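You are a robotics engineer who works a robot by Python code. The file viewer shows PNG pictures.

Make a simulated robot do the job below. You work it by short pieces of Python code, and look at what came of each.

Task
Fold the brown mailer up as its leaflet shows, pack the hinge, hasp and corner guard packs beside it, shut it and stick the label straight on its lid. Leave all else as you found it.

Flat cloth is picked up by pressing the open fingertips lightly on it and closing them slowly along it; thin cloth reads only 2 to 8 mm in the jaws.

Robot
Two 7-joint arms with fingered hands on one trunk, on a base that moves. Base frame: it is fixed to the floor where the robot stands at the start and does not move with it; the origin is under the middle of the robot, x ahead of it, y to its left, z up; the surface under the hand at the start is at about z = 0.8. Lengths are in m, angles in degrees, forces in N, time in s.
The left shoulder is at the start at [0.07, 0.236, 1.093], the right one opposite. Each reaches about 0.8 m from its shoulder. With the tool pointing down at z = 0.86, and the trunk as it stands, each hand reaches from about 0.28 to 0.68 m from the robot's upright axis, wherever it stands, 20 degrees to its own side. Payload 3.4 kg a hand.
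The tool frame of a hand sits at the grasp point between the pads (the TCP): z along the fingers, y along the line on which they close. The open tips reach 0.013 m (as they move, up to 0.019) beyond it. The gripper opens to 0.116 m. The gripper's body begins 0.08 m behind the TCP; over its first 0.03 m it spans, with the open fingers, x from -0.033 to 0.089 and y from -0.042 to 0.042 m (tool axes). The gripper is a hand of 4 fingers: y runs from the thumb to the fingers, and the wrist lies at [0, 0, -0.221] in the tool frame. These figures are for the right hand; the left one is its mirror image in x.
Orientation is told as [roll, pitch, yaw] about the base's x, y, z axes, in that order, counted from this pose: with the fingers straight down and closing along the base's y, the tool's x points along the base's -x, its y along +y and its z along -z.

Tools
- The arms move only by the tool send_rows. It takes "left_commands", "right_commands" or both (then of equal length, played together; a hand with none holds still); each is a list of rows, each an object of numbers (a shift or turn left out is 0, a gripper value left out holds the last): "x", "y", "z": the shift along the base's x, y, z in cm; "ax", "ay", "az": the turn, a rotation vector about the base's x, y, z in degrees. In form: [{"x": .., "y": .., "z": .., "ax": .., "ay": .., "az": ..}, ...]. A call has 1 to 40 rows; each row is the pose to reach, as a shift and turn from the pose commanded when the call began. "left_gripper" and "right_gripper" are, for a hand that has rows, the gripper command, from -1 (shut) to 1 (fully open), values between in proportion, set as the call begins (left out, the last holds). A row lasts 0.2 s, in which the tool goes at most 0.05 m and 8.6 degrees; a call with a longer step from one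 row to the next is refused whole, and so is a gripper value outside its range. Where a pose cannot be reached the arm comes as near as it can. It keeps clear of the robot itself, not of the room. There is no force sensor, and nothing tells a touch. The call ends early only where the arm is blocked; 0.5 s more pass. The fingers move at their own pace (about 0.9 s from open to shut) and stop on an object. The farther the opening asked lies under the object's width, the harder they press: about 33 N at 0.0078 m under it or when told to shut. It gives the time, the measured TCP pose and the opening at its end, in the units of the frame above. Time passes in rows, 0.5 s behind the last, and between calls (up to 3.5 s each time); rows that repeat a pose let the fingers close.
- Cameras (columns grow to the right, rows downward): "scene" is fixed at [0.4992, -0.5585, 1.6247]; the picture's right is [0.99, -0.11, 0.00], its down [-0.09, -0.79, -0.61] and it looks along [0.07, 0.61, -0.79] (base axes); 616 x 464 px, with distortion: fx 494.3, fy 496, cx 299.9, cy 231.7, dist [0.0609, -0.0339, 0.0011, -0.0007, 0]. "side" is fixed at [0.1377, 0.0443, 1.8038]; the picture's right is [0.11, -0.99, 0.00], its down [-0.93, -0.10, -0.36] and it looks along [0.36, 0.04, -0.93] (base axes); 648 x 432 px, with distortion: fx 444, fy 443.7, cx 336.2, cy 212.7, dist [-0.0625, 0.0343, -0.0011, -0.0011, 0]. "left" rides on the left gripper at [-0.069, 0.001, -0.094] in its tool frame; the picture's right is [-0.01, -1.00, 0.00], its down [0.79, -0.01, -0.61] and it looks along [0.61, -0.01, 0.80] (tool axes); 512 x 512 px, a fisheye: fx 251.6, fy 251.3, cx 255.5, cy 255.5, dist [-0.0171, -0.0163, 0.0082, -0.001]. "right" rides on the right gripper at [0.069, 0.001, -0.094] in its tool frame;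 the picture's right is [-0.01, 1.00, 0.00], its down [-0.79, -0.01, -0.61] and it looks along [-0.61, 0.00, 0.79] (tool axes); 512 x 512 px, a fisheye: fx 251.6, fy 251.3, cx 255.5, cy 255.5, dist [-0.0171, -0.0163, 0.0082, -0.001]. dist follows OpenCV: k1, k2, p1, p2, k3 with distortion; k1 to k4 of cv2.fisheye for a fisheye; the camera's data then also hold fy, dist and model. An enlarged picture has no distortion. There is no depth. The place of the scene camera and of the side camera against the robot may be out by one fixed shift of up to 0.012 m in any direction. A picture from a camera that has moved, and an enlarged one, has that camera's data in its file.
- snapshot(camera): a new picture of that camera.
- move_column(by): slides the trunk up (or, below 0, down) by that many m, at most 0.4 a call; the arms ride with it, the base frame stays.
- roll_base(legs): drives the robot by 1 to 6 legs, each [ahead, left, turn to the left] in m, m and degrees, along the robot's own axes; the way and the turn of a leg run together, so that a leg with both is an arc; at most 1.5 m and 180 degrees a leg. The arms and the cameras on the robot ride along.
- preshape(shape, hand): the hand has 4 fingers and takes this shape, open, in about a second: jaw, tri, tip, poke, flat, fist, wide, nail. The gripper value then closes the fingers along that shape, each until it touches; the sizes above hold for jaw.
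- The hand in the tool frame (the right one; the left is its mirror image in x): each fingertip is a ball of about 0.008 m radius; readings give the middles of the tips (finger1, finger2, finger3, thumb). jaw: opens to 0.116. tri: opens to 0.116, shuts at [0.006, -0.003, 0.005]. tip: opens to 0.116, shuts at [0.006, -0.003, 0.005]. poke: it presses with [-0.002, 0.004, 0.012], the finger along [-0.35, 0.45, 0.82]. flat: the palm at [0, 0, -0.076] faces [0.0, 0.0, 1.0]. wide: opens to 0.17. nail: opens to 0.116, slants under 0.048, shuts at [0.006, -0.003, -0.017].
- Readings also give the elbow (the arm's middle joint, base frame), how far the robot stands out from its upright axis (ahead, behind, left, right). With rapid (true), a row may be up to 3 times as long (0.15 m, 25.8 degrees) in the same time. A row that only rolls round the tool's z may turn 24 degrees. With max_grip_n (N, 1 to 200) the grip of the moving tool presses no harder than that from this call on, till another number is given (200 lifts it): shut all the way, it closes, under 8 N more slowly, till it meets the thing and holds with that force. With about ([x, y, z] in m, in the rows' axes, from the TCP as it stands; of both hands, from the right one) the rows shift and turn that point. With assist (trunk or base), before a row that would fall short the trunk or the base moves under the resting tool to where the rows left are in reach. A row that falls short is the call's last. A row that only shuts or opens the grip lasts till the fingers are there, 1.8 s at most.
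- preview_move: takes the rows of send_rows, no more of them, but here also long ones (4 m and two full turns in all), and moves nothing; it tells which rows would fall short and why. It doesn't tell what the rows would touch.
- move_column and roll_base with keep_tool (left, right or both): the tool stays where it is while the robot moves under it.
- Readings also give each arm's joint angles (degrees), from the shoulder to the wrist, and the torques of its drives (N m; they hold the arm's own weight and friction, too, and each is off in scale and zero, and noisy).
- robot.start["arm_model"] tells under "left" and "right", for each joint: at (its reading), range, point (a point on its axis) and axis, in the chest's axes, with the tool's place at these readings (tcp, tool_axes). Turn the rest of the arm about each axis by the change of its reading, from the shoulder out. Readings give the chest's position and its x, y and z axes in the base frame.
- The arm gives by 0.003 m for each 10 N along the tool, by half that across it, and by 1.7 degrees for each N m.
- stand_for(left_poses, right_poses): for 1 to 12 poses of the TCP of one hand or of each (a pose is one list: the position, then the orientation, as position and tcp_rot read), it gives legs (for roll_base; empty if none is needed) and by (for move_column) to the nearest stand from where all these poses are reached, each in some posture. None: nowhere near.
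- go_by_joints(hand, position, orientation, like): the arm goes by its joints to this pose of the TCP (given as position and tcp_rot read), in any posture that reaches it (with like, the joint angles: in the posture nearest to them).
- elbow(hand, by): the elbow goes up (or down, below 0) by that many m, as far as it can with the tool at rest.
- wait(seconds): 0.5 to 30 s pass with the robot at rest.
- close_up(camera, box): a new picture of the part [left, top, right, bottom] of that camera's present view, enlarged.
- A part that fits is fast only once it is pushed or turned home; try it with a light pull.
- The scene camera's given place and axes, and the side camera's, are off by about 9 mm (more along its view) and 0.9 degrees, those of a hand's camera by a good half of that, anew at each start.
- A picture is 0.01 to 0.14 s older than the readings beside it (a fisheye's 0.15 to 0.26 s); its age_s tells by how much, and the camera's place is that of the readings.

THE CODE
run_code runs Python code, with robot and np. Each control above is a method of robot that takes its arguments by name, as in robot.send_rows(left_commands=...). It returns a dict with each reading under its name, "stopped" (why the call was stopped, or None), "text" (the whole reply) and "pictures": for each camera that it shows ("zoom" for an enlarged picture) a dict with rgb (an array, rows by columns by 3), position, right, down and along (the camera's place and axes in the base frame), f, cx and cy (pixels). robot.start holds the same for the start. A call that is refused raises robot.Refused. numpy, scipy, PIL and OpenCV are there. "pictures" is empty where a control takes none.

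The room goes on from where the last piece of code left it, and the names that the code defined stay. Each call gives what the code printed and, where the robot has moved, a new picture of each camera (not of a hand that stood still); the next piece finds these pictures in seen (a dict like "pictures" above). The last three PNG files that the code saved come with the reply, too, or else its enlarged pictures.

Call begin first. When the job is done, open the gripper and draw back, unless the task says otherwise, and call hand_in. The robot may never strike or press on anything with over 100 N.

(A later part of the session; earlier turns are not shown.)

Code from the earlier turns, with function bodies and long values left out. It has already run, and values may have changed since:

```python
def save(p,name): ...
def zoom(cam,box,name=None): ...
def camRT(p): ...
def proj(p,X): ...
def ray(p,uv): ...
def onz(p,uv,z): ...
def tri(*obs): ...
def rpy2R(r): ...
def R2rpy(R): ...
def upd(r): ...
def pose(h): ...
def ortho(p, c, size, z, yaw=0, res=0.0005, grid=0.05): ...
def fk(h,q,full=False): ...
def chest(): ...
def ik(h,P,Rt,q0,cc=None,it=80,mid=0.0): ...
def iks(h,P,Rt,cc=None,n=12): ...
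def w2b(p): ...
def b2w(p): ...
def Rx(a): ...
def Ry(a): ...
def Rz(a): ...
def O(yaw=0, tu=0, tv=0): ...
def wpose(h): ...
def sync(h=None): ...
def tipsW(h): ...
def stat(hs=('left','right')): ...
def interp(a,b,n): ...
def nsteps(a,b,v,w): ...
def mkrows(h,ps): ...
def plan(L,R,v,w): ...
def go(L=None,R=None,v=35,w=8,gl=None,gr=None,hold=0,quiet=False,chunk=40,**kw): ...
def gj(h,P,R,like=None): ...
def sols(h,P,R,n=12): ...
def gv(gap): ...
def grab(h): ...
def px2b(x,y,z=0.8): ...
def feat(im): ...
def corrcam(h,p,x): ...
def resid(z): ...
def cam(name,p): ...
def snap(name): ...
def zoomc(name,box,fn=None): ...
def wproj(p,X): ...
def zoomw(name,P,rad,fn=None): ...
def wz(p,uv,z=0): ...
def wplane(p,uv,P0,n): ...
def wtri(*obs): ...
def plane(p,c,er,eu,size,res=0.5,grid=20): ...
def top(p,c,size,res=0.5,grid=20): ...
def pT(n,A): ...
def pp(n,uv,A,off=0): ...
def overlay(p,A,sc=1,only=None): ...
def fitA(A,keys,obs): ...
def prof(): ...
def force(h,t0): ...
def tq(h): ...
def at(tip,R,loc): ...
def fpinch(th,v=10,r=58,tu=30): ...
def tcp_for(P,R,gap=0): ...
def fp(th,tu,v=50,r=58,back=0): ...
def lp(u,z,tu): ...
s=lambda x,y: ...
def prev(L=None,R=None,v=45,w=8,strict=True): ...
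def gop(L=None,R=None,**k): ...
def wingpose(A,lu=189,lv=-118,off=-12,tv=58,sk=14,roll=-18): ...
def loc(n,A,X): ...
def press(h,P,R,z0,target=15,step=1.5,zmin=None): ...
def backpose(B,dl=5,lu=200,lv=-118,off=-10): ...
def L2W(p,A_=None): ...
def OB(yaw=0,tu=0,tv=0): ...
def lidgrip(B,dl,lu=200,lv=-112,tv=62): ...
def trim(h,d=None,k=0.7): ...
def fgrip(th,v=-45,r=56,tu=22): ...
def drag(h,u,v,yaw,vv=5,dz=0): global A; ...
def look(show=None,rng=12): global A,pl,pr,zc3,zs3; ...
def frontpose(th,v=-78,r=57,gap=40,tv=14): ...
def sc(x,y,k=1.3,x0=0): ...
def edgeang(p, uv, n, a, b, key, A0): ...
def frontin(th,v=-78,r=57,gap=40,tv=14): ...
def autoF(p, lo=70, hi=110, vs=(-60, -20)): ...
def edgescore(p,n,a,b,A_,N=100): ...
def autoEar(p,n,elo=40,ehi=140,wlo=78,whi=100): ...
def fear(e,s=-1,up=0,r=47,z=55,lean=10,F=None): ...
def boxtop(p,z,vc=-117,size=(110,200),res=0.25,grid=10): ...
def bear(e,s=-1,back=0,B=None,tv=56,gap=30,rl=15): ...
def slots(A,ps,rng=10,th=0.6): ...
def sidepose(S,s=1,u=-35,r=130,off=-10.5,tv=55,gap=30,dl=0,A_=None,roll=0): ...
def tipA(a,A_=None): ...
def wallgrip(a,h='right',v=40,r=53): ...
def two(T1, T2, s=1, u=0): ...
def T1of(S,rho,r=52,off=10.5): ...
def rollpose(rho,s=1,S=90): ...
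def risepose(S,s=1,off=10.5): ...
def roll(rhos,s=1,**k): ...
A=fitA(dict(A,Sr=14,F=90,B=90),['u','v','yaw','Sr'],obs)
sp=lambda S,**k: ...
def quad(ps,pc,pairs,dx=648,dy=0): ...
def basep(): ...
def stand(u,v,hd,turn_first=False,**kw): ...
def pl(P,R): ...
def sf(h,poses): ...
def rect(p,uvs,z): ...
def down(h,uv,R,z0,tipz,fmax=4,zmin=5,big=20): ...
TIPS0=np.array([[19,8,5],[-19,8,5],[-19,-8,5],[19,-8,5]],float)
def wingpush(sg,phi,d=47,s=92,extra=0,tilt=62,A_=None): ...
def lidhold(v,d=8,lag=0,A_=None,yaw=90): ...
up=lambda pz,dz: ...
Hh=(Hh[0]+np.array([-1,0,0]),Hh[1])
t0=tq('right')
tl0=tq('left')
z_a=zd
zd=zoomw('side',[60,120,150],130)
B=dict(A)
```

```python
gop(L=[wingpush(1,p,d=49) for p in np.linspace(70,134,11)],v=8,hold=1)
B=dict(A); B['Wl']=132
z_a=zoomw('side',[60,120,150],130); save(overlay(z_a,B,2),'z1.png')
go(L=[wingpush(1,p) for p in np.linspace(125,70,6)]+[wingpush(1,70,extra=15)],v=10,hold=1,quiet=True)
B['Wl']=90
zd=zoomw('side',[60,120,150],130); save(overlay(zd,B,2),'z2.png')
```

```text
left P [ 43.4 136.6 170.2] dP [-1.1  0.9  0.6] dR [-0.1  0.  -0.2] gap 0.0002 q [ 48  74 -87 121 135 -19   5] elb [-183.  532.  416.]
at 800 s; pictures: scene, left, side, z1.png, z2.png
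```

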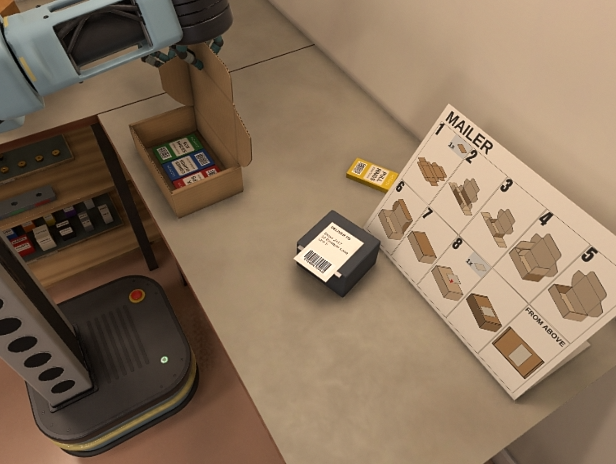

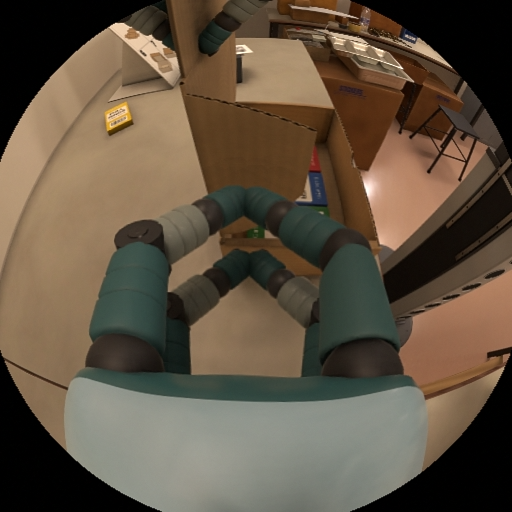

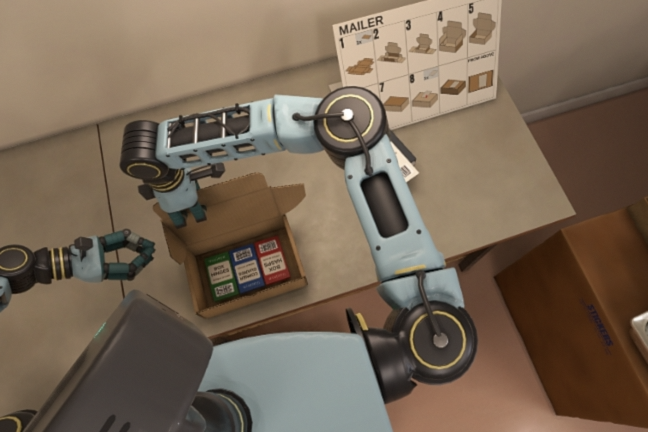

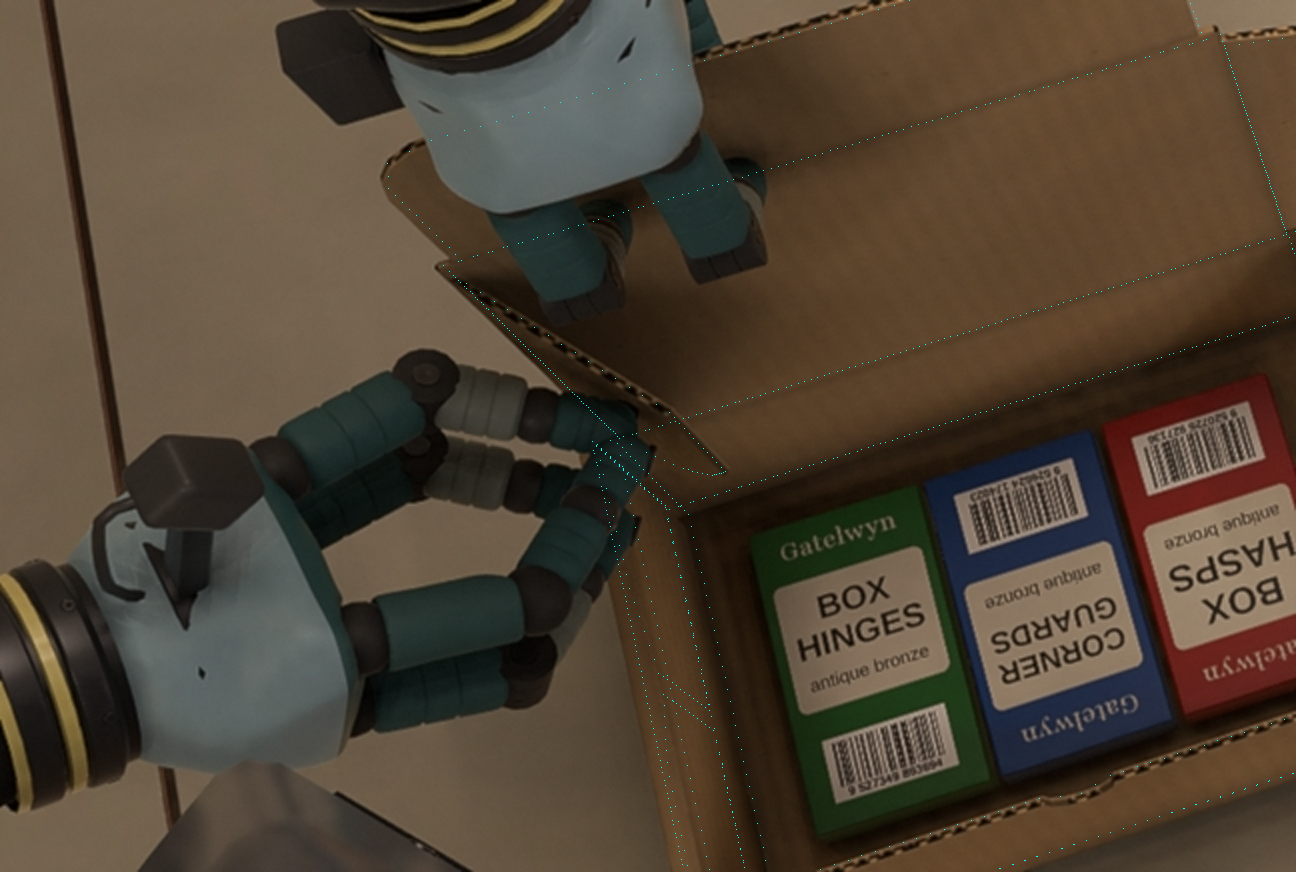

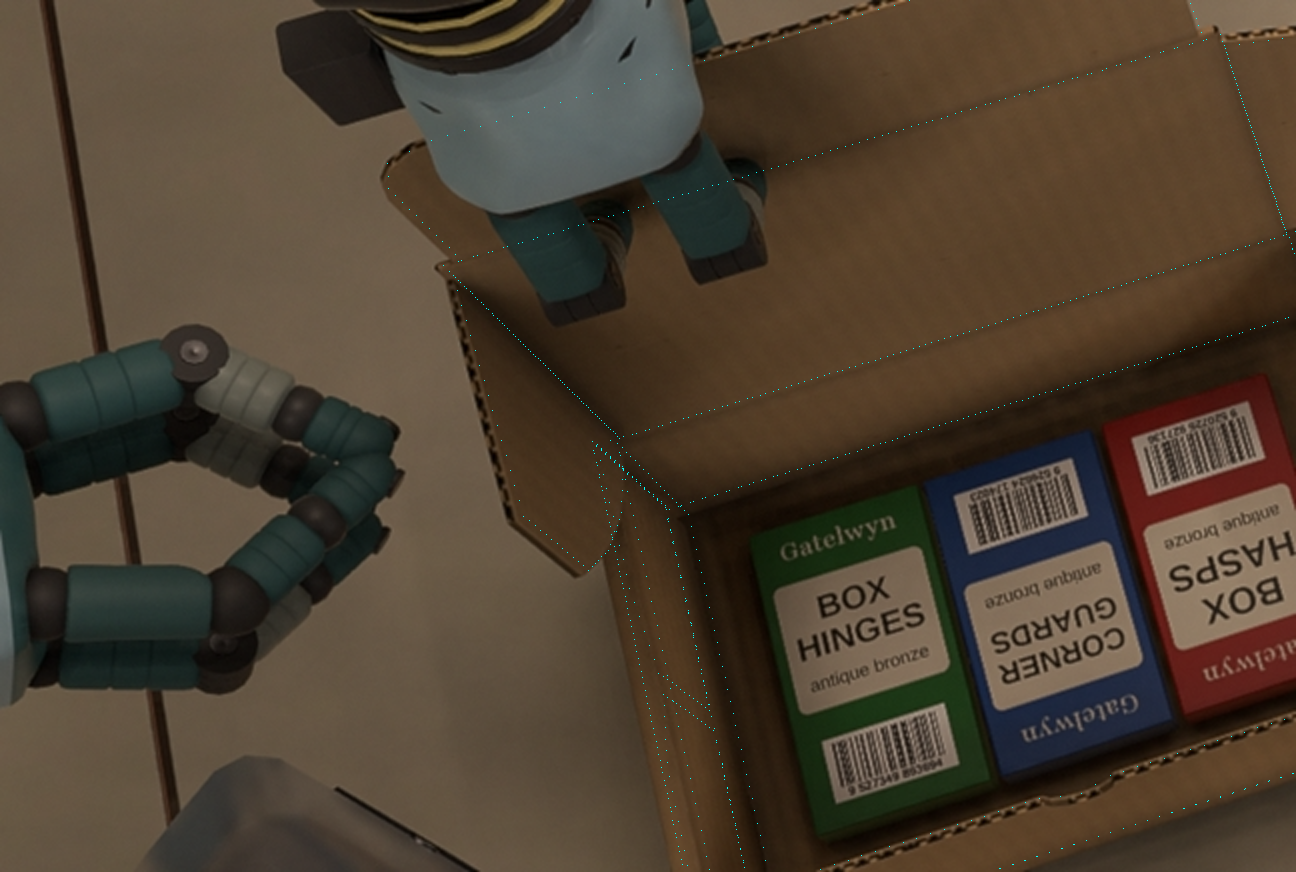

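```python
B['Wl']=90
print(edgeang(zd,np.array([511,521])/2,'Wl',(290,109),(268,174),'Wl',B))
gop(L=[wingpush(1,p,d=50) for p in np.linspace(80,139,10)],v=8,hold=1)
go(L=[wingpush(1,p) for p in np.linspace(125,70,6)]+[wingpush(1,70,extra=15)],v=10,hold=1,quiet=True)
zd=zoomw('side',[60,120,150],130); save(overlay(zd,B,2),'z2.png')
```

```text
88.1
left P [ 44.3 132.1 171.6] dP [-1.2  1.4  2. ] dR [ 0.2  0.  -0.2] gap 0.0002 q [ 49  73 -88 121 132 -18   7] elb [-178.  528.  415.]
at 806 s; pictures: scene, side, z2.png
```

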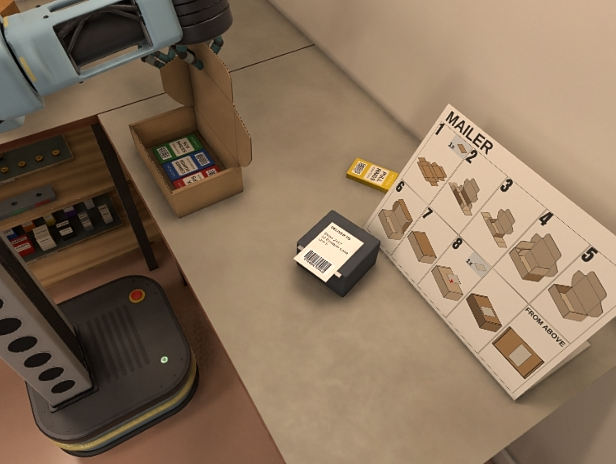

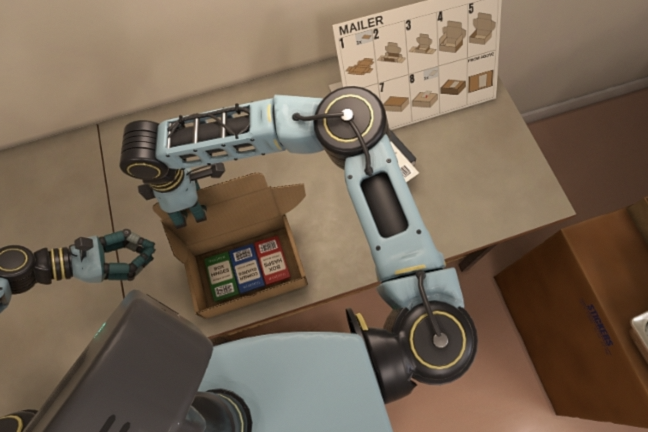

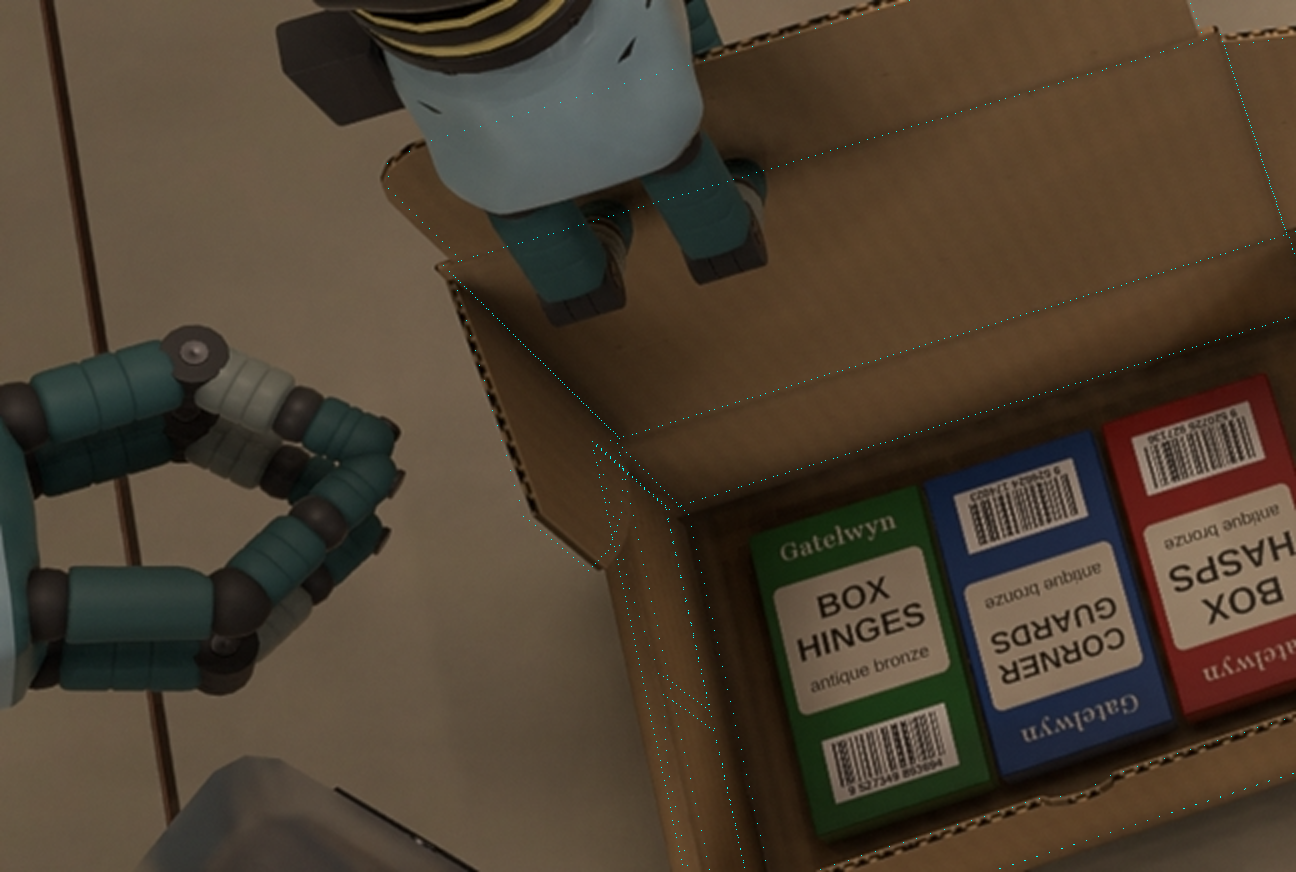

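```python
print(edgeang(zd,np.array([534,513])/2,'Wl',(290,109),(268,174),'Wl',B)); A['Wl']=93.5
go(L=[([60,300,210],O(250,0,-50)),([30,330,300],O(180,0,-10))],quiet=True)
go(R=Hh,quiet=True); go(gr=gv(45),hold=3,quiet=True)
go(R=up(Hh,90),v=20,quiet=True)
preR=wingpush(-1,0,extra=25)
gop(R=[([60,-120,335],O(90)),([40,-270,320],O(0,0,10)),([80,-270,200],O(-50,0,45)),(preR[0]+np.array([15,-60,10]),preR[1])],gr=-1)
Hl=lidhold(-45); Hl=(Hl[0]+np.array([-1,0,0]),Hl[1])
gop(L=[([60,200,335],O(100)),up(Hl,88)],gl=gv(50),hold=2)
pr=snap('left'); save(overlay(pr,A,2),'z1.png')
```

```text
93.7
right P [ 158.1 -179.3  179.4] dP [-1.3  1.   2.3] dR [-0.4  0.2 -0.1] gap 0.0001 q [  74   37 -104   41  156  -93  -30] elb [ -55. -342.  411.]
left P [ 97.9  -6.9 319.9] dP [-0.2 -2.  -2. ] dR [ 0.1 -0.2  0.3] gap 0.0499 q [  90    8  -80   86   89 -100 -101] elb [  8. 279. 488.]
at 825 s; pictures: scene, right, left, side, z1.png
```

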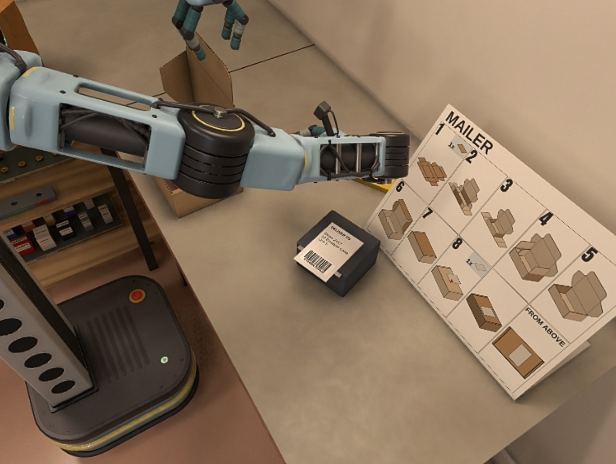

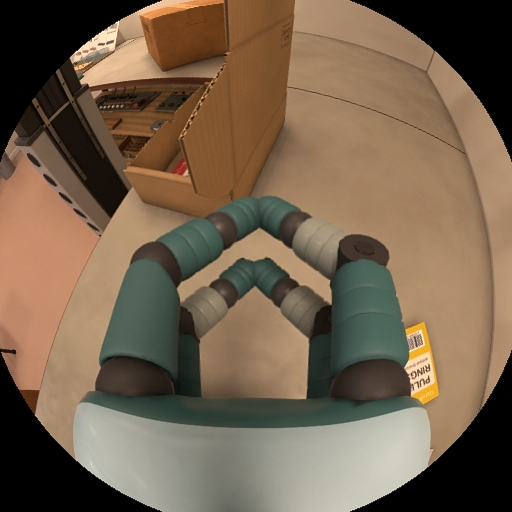

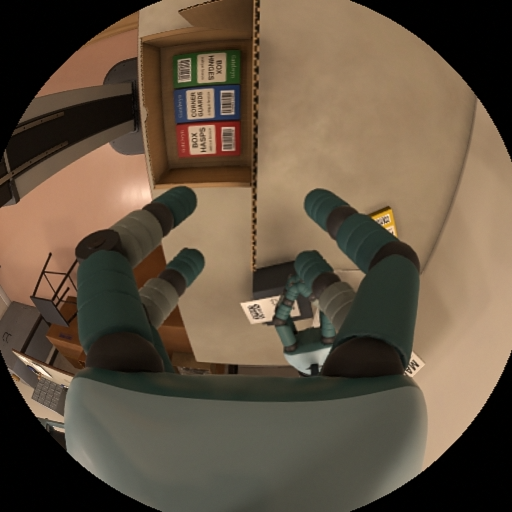

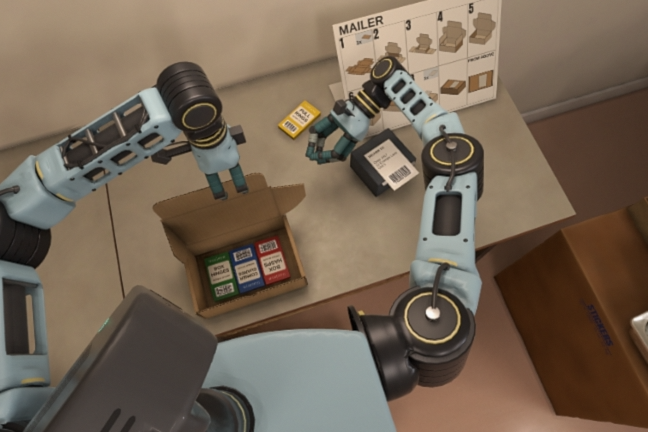

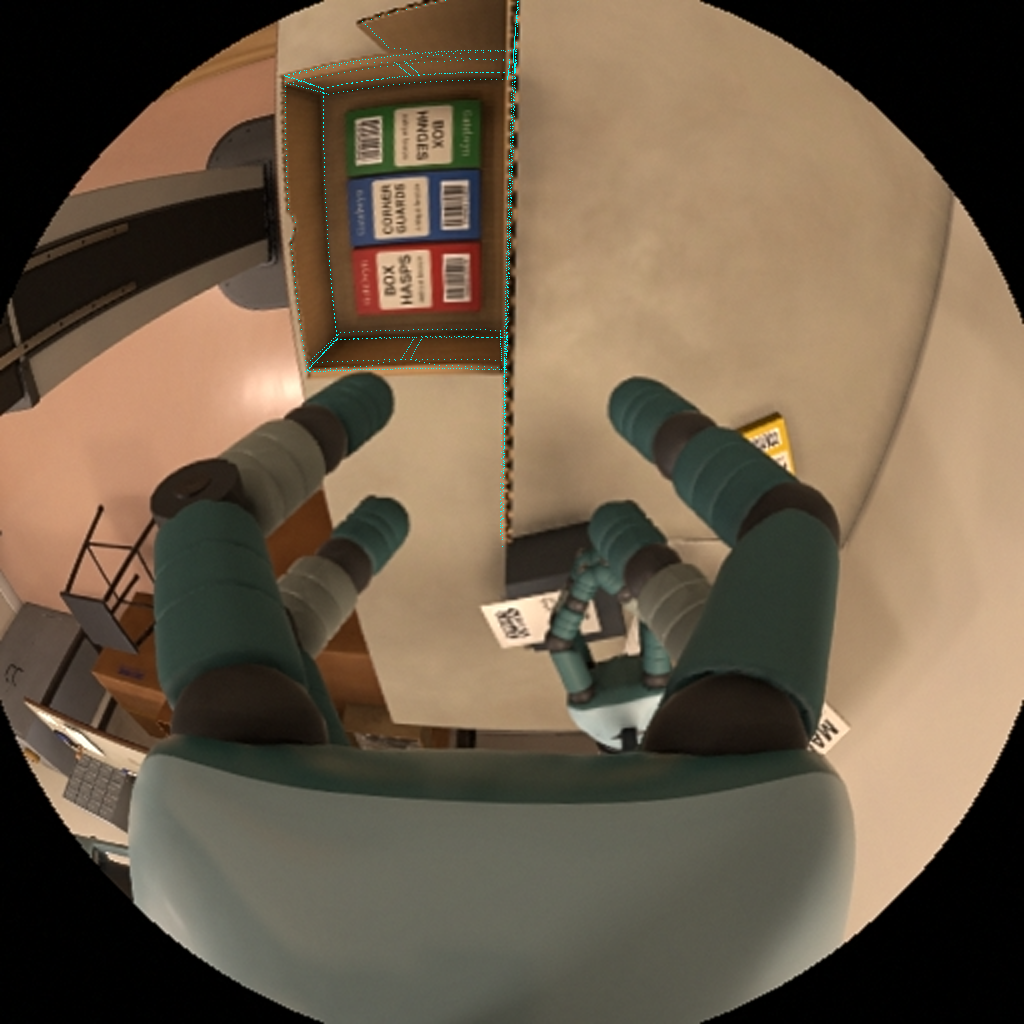

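```python
go(L=Hl,v=20,hold=1,quiet=True)
go(gl=gv(10),hold=2,quiet=True)
go(gl=-1,hold=4,max_grip_n=25); t0=tq('left')
go(L=up(Hl,-2.5),hold=1,quiet=True); print(force('left',t0).round(1), tipsW('left').round(1))
gop(R=[preR],v=15,quiet=True)
gop(R=[wingpush(-1,p,d=49) for p in np.linspace(0,70,8)],v=8)
B=dict(A); B['Wr']=70
zd=zoomw('side',[60,20,150],190); save(overlay(zd,B,2),'z1.png')
```

```text
left P [ 98.   -5.2 233.8] dP [-0.  -0.3 -0.1] dR [ 0.1 -0.1  0.2] gap 0.0 q [  82    9  -87   87   83  -92 -102] elb [  8. 290. 450.]
[-0.5  1.6  5.5] [[ 90.4  13.9 229.2]
 [ 92.7 -24.5 229.8]
 [104.9 -24.3 229. ]
 [104.9  13.3 229.8]]
right P [  56.9 -111.8  171.3] dP [-0.4 -0.7  2. ] dR [-0.2  0.4 -0.2] gap 0.0001 q [ 54  69 -86 103 144 -47 -10] elb [-178. -439.  415.]
at 836 s; pictures: scene, right, left, side, z1.png
```

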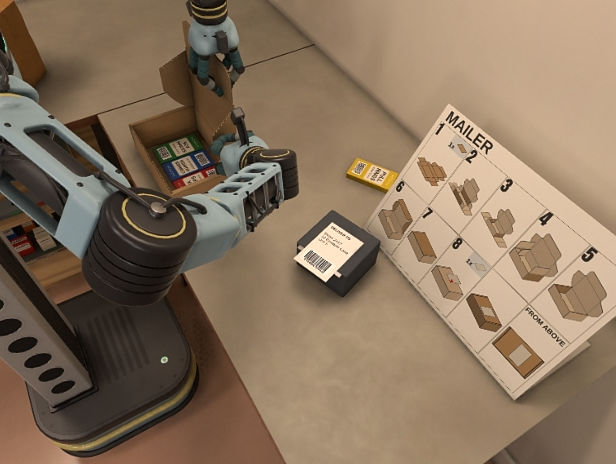

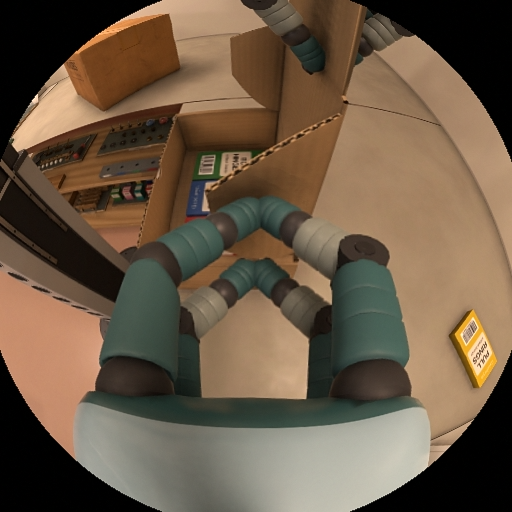

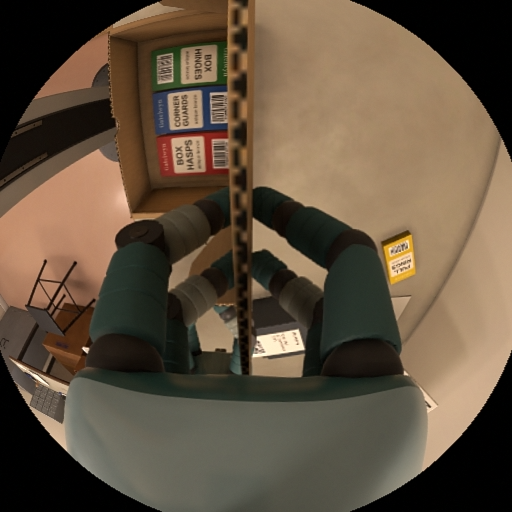

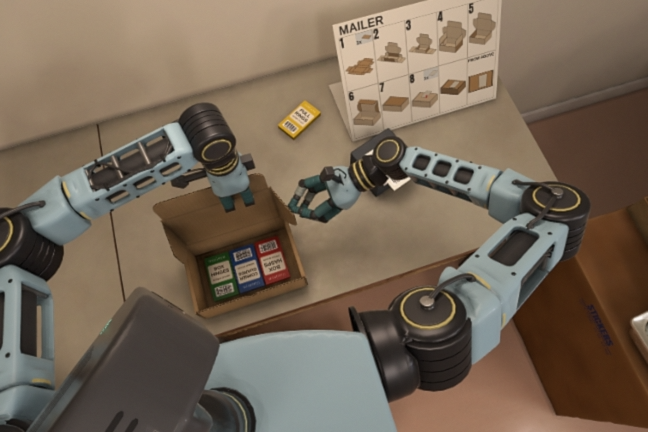

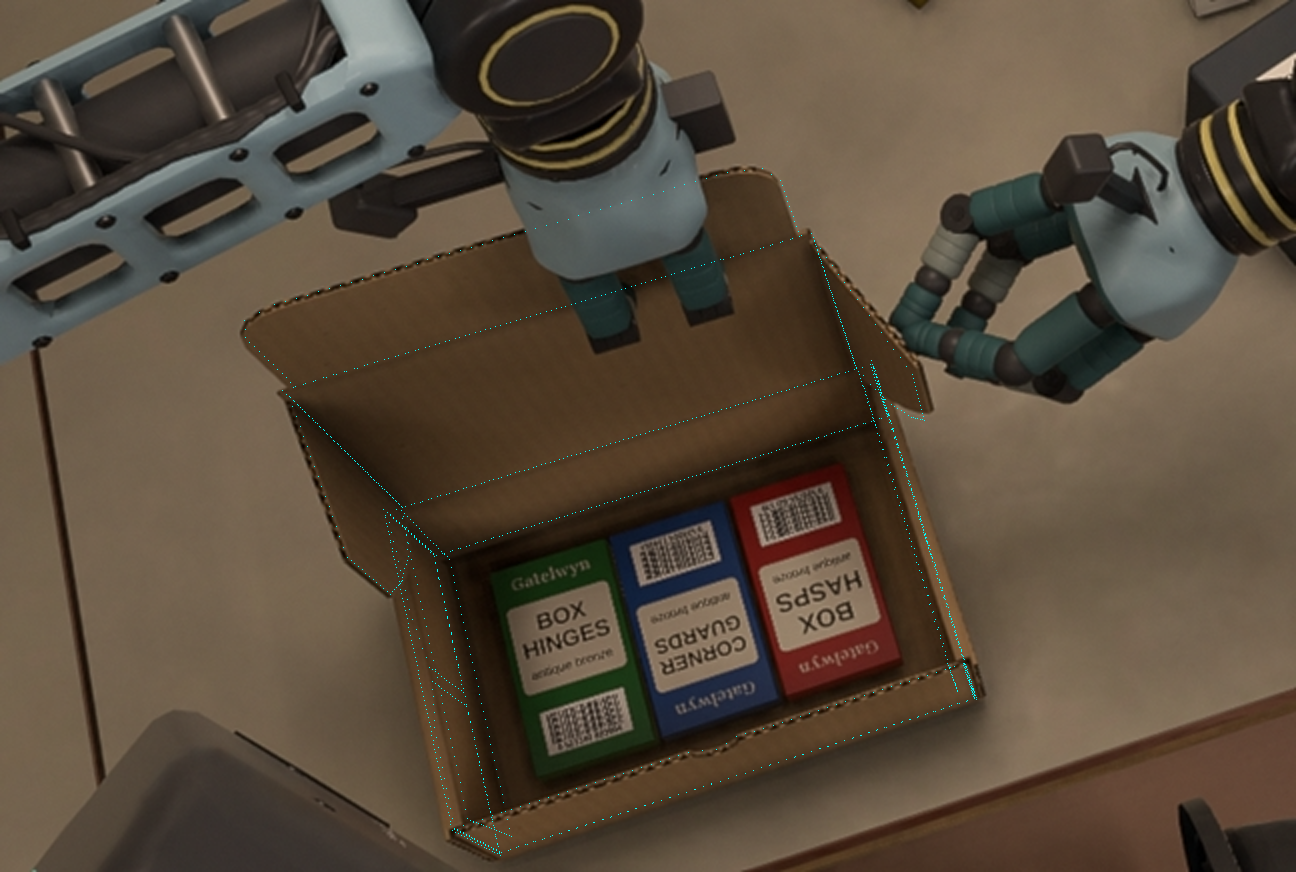

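```python
gop(R=[wingpush(-1,p,d=50) for p in np.linspace(78,133,10)],v=8,hold=1)
B=dict(A); B['Wr']=132
z_a=zoomw('side',[60,-40,150],130); save(overlay(z_a,B,2),'z1.png')
go(R=[wingpush(-1,p) for p in np.linspace(125,70,6)]+[wingpush(-1,70,extra=15)],v=10,hold=1,quiet=True)
B['Wr']=90
zd=zoomw('side',[60,-40,150],130); save(overlay(zd,B,2),'z2.png')
```

```text
right P [ 41.8 -55.7 170.6] dP [-1.1 -0.3  0.9] dR [-0.   0.3  0. ] gap 0.0001 q [ 53  71 -92 120 134 -19   6] elb [-188. -447.  416.]
at 841 s; pictures: scene, right, side, z1.png, z2.png
```

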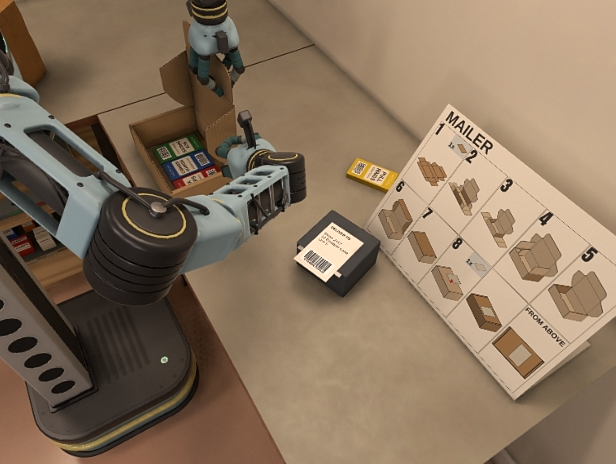

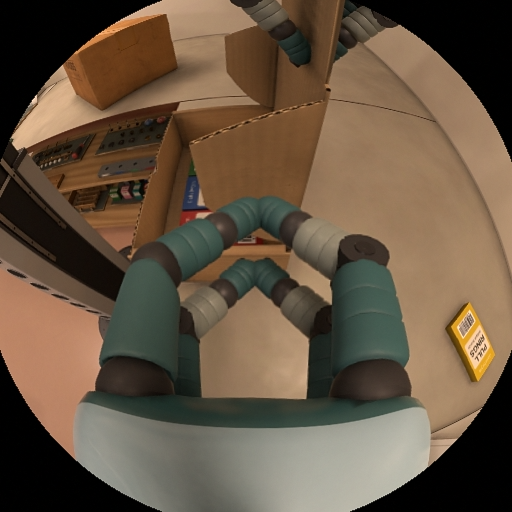

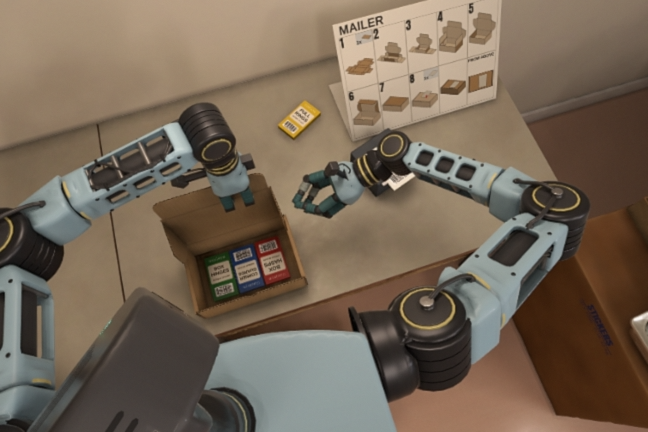

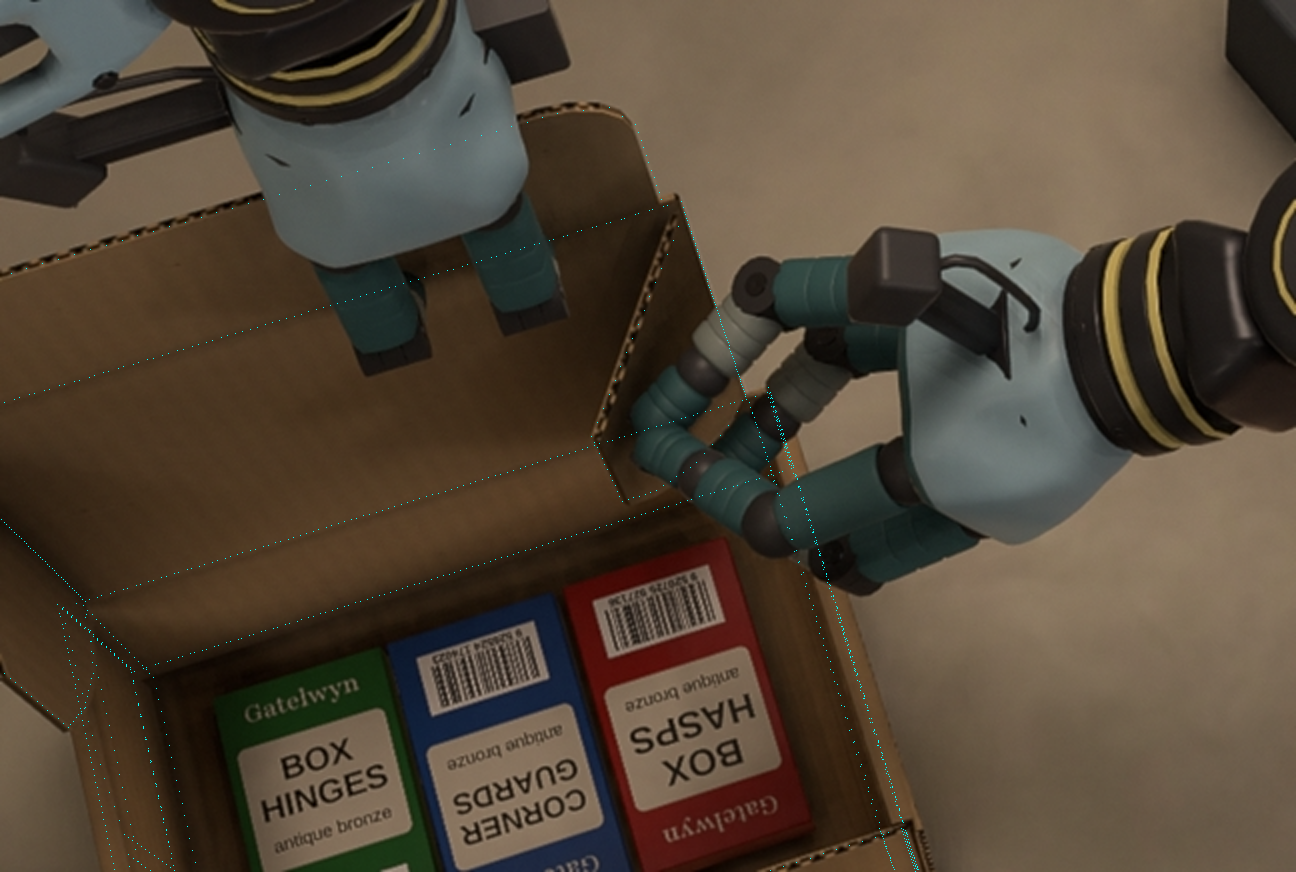

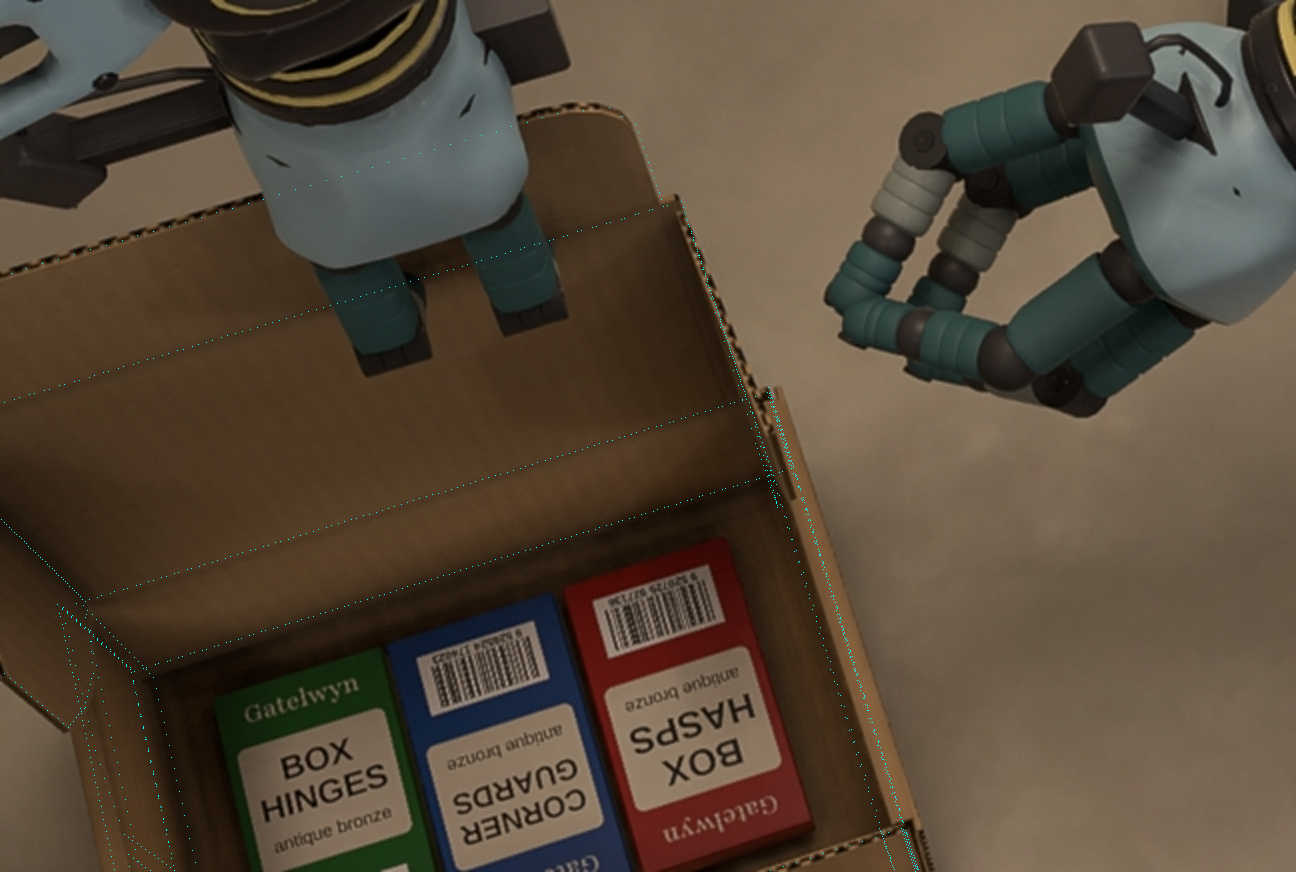

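```python
print(edgeang(zd,np.array([768,432])/2,'Wr',(290,-109),(268,-174),'Wr',B))
gop(R=[wingpush(-1,p,d=50) for p in np.linspace(80,138,10)],v=8,hold=1)
go(R=[wingpush(-1,p) for p in np.linspace(125,70,6)]+[wingpush(-1,70,extra=15)],v=10,hold=1,quiet=True)
B['Wr']=92
zd=zoomw('side',[60,-70,150],80); save(overlay(zd,B,2),'z2.png')
```

```text
87.3
right P [ 44.4 -51.7 172. ] dP [-0.  -0.6  2.4] dR [-0.1  0.2 -0. ] gap 0.0001 q [ 54  71 -92 120 133 -18   8] elb [-185. -445.  416.]
at 847 s; pictures: scene, side, z2.png
```

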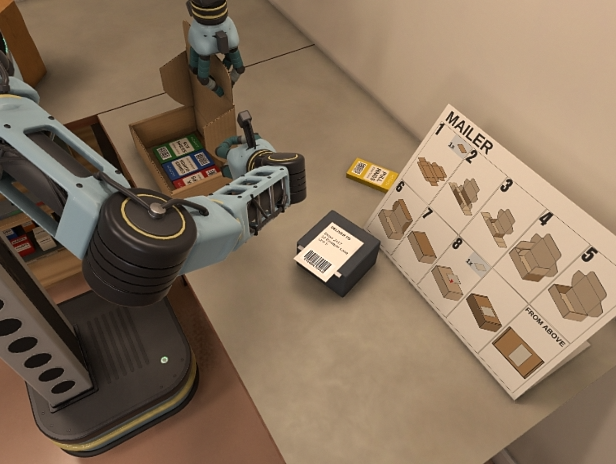

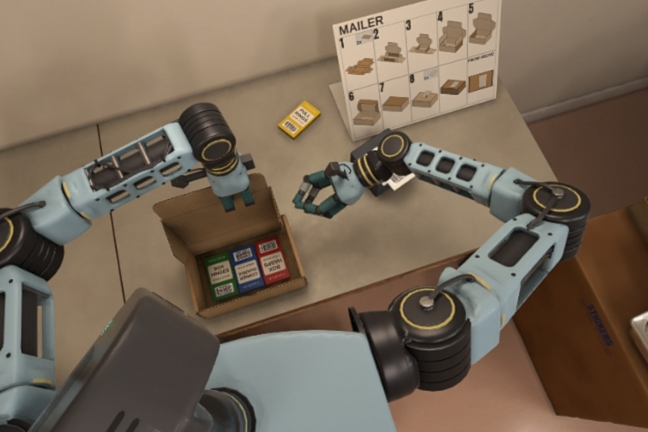

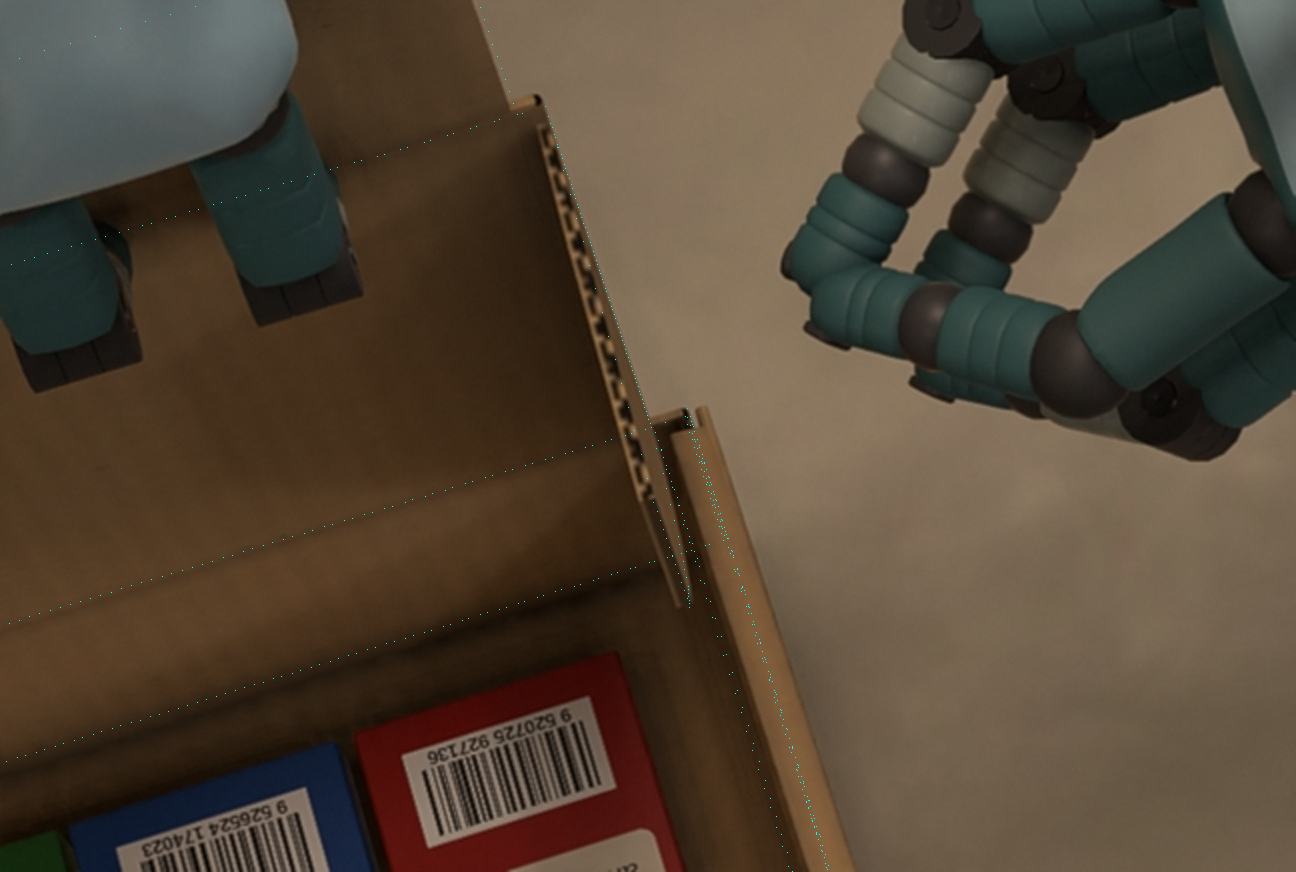

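```python
A['Wr']=93.5
def tuckpose(T,lid=None,v=30,d=48,lagf=0.12):
    B=dict(A); B['T']=T; B['lid']=-1.5-6.5*T/104 if lid is None else lid
    return lidhold(v,d=d,lag=lagf*T,A_=B)
for T in (0,30,60,90,104): 
    P,R=tuckpose(T); print(T,P.round(),(P-221*R[:,2]).round())
Fg=at(pp('F',(-76-52,-58),A,-1.35),OB(90,0,30),[0,0,5]); print(Fg[0].round())
print(prev(R=[([60,-190,190],O(-70,0,55)),([0,-200,170],O(0,0,30)),([-50,-150,150],O(90,0,30)),(Fg[0]-55*Fg[1][:,2],Fg[1]),Fg],strict=False))
print(prev(L=[tuckpose(T) for T in range(0,109,6)],strict=False))
```

```text
0 [100.  70. 274.] [106.  70. 495.]
30 [ 80.  70. 269.] [ -6.  70. 472.]
60 [ 65.  70. 253.] [-98.  71. 402.]
90 [ 60.  70. 229.] [-150.   71.  297.]
104 [ 62.  70. 216.] [-158.   71.  241.]
[-60. -20.  56.]
PREVIEW(30): right hand would fall short: row 25, 26, 27, 28, 29, 30 (row 25: joint 6, 7 at its end (1 is at the shoulder); short by 0.001 m and 15.0 degrees; another posture of the arm reaches the last pose; with assist the robot looks for a place from which the rows are in reach)
False
True
at 847 s; pictures: scene, side
```

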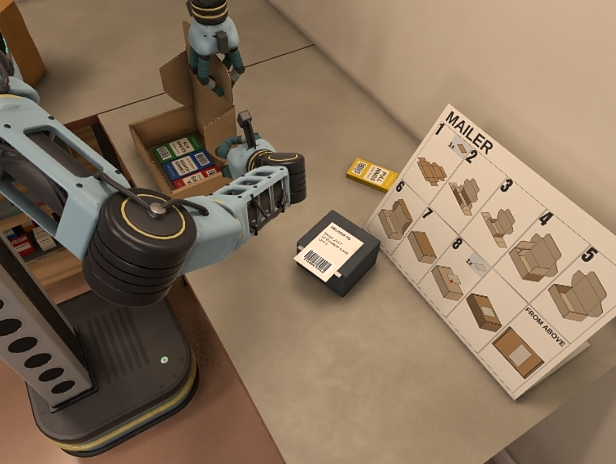

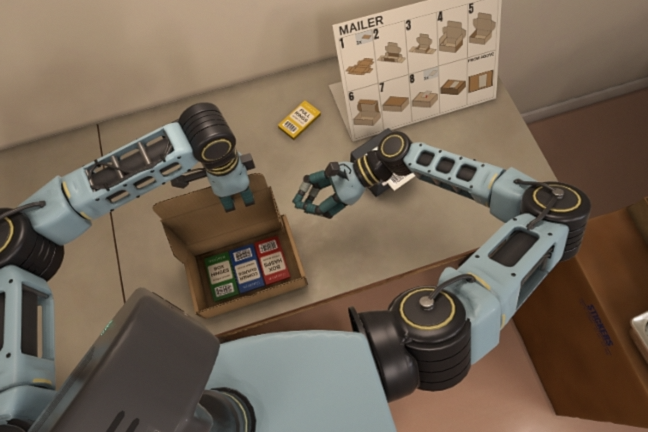

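```python
Rs=OB(270,0,50)
q=TIPS0@Rs.T; print(q.round(1)); lowx=TIPS0[np.argmin(q[:,2])][0]
Ps=at(L2W([-40,-116.5,87]),Rs,[lowx,0,5])[0]; print(Ps)
gop(R=[([30,-150,170],O(-80,0,55)),(Ps+np.array([0,-20,40]),Rs),(Ps+np.array([0,0,10]),Rs)],v=20,hold=2); print(tipsW('right').round(1))
zd=zoomw('side',[-20,-75,90],70,'z2.png'); zr=zoomc('right',[140,120,380,360],'z1.png')
```

```text
[[  8.1  16.   11.3]
 [  8.   -8.4 -17.8]
 [ -8.   -8.4 -17.8]
 [ -7.9  16.1  11.3]]
[-22.5772 -67.677  104.7688]
right P [-23.3 -67.2 115.3] dP [-0.7  0.5  0.5] dR [-0.1  0.   0. ] gap 0.0001 q [ 54  71 -97 120 112 -29  16] elb [-190. -446.  413.]
[[-16.3 -51.9 127.8]
 [-18.8 -75.1  97.7]
 [-28.1 -75.   97.2]
 [-25.6 -53.1 126.7]]
at 850 s; pictures: scene, right, side, z2.png, z1.png
```

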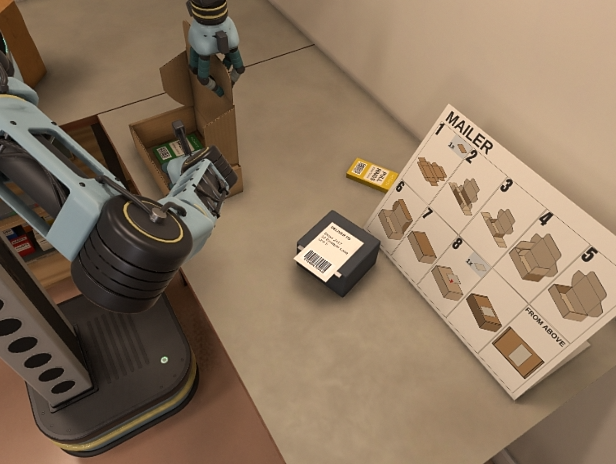

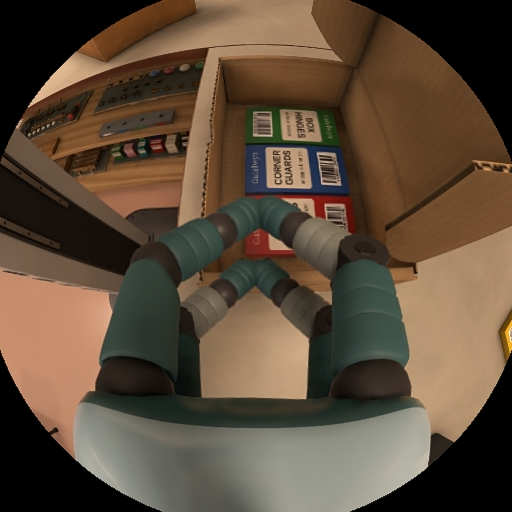

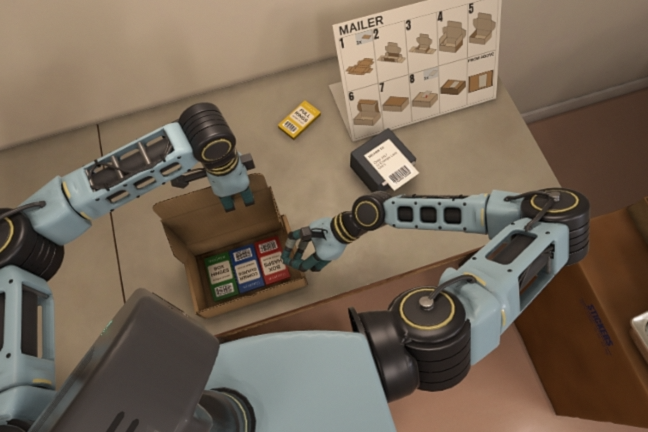

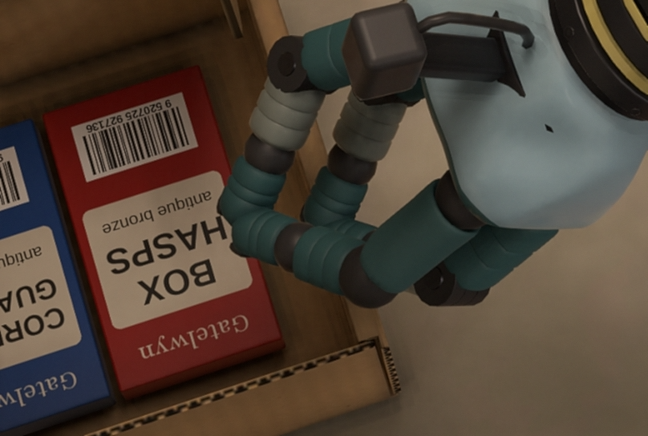

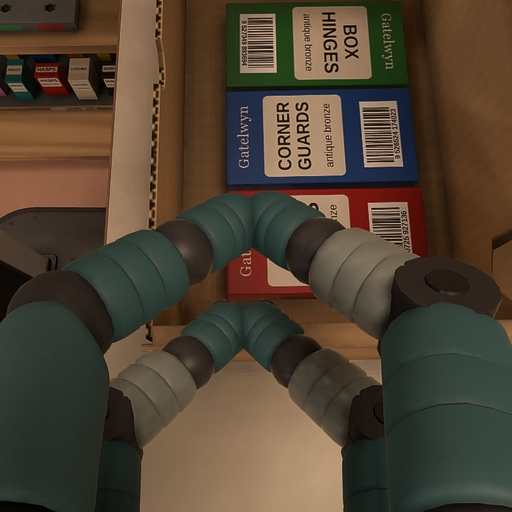

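```python
print(wz(zr,(150,326),77.5).round(1),wz(zr,(150,347),77.5).round(1),wz(zr,(370,337),77.5).round(1),wz(zr,(370,358),77.5).round(1))
tr0=press('right',Ps+np.array([0,-2,0]),Rs,109,target=7,step=1.2)
print(tipsW('right').round(1))
go(L=Hl,quiet=True); go(gl=gv(36),hold=3,quiet=True)
T0=tuckpose(0,v=40); T0=(T0[0]+np.array([-1,0,0]),T0[1])
go(L=[(np.array([T0[0][0],Hl[0][1],T0[0][2]]),T0[1]),T0],v=20,hold=2)
```

```text
[-59.1 -70.3  77.5] [-58.9 -77.7  77.5] [ 19.1 -75.5  77.5] [ 18.5 -82.8  77.5]
press right cmd z 100.59999999999998 f [-0.1  2.   7.1] tips z [116.8  86.8  86.2 115.7] gap 0.0001
[[-16.1 -54.  116.8]
 [-19.3 -77.7  86.8]
 [-28.  -77.2  86.2]
 [-25.4 -55.2 115.7]]
left P [ 99.9  81.5 274.1] dP [0.4 1.5 0.2] dR [-0.2 -0.2 -0.1] gap 0.0365 q [  85   26  -82  100   87  -96 -106] elb [ -7. 366. 466.]
at 859 s; pictures: scene, right, left, side
```

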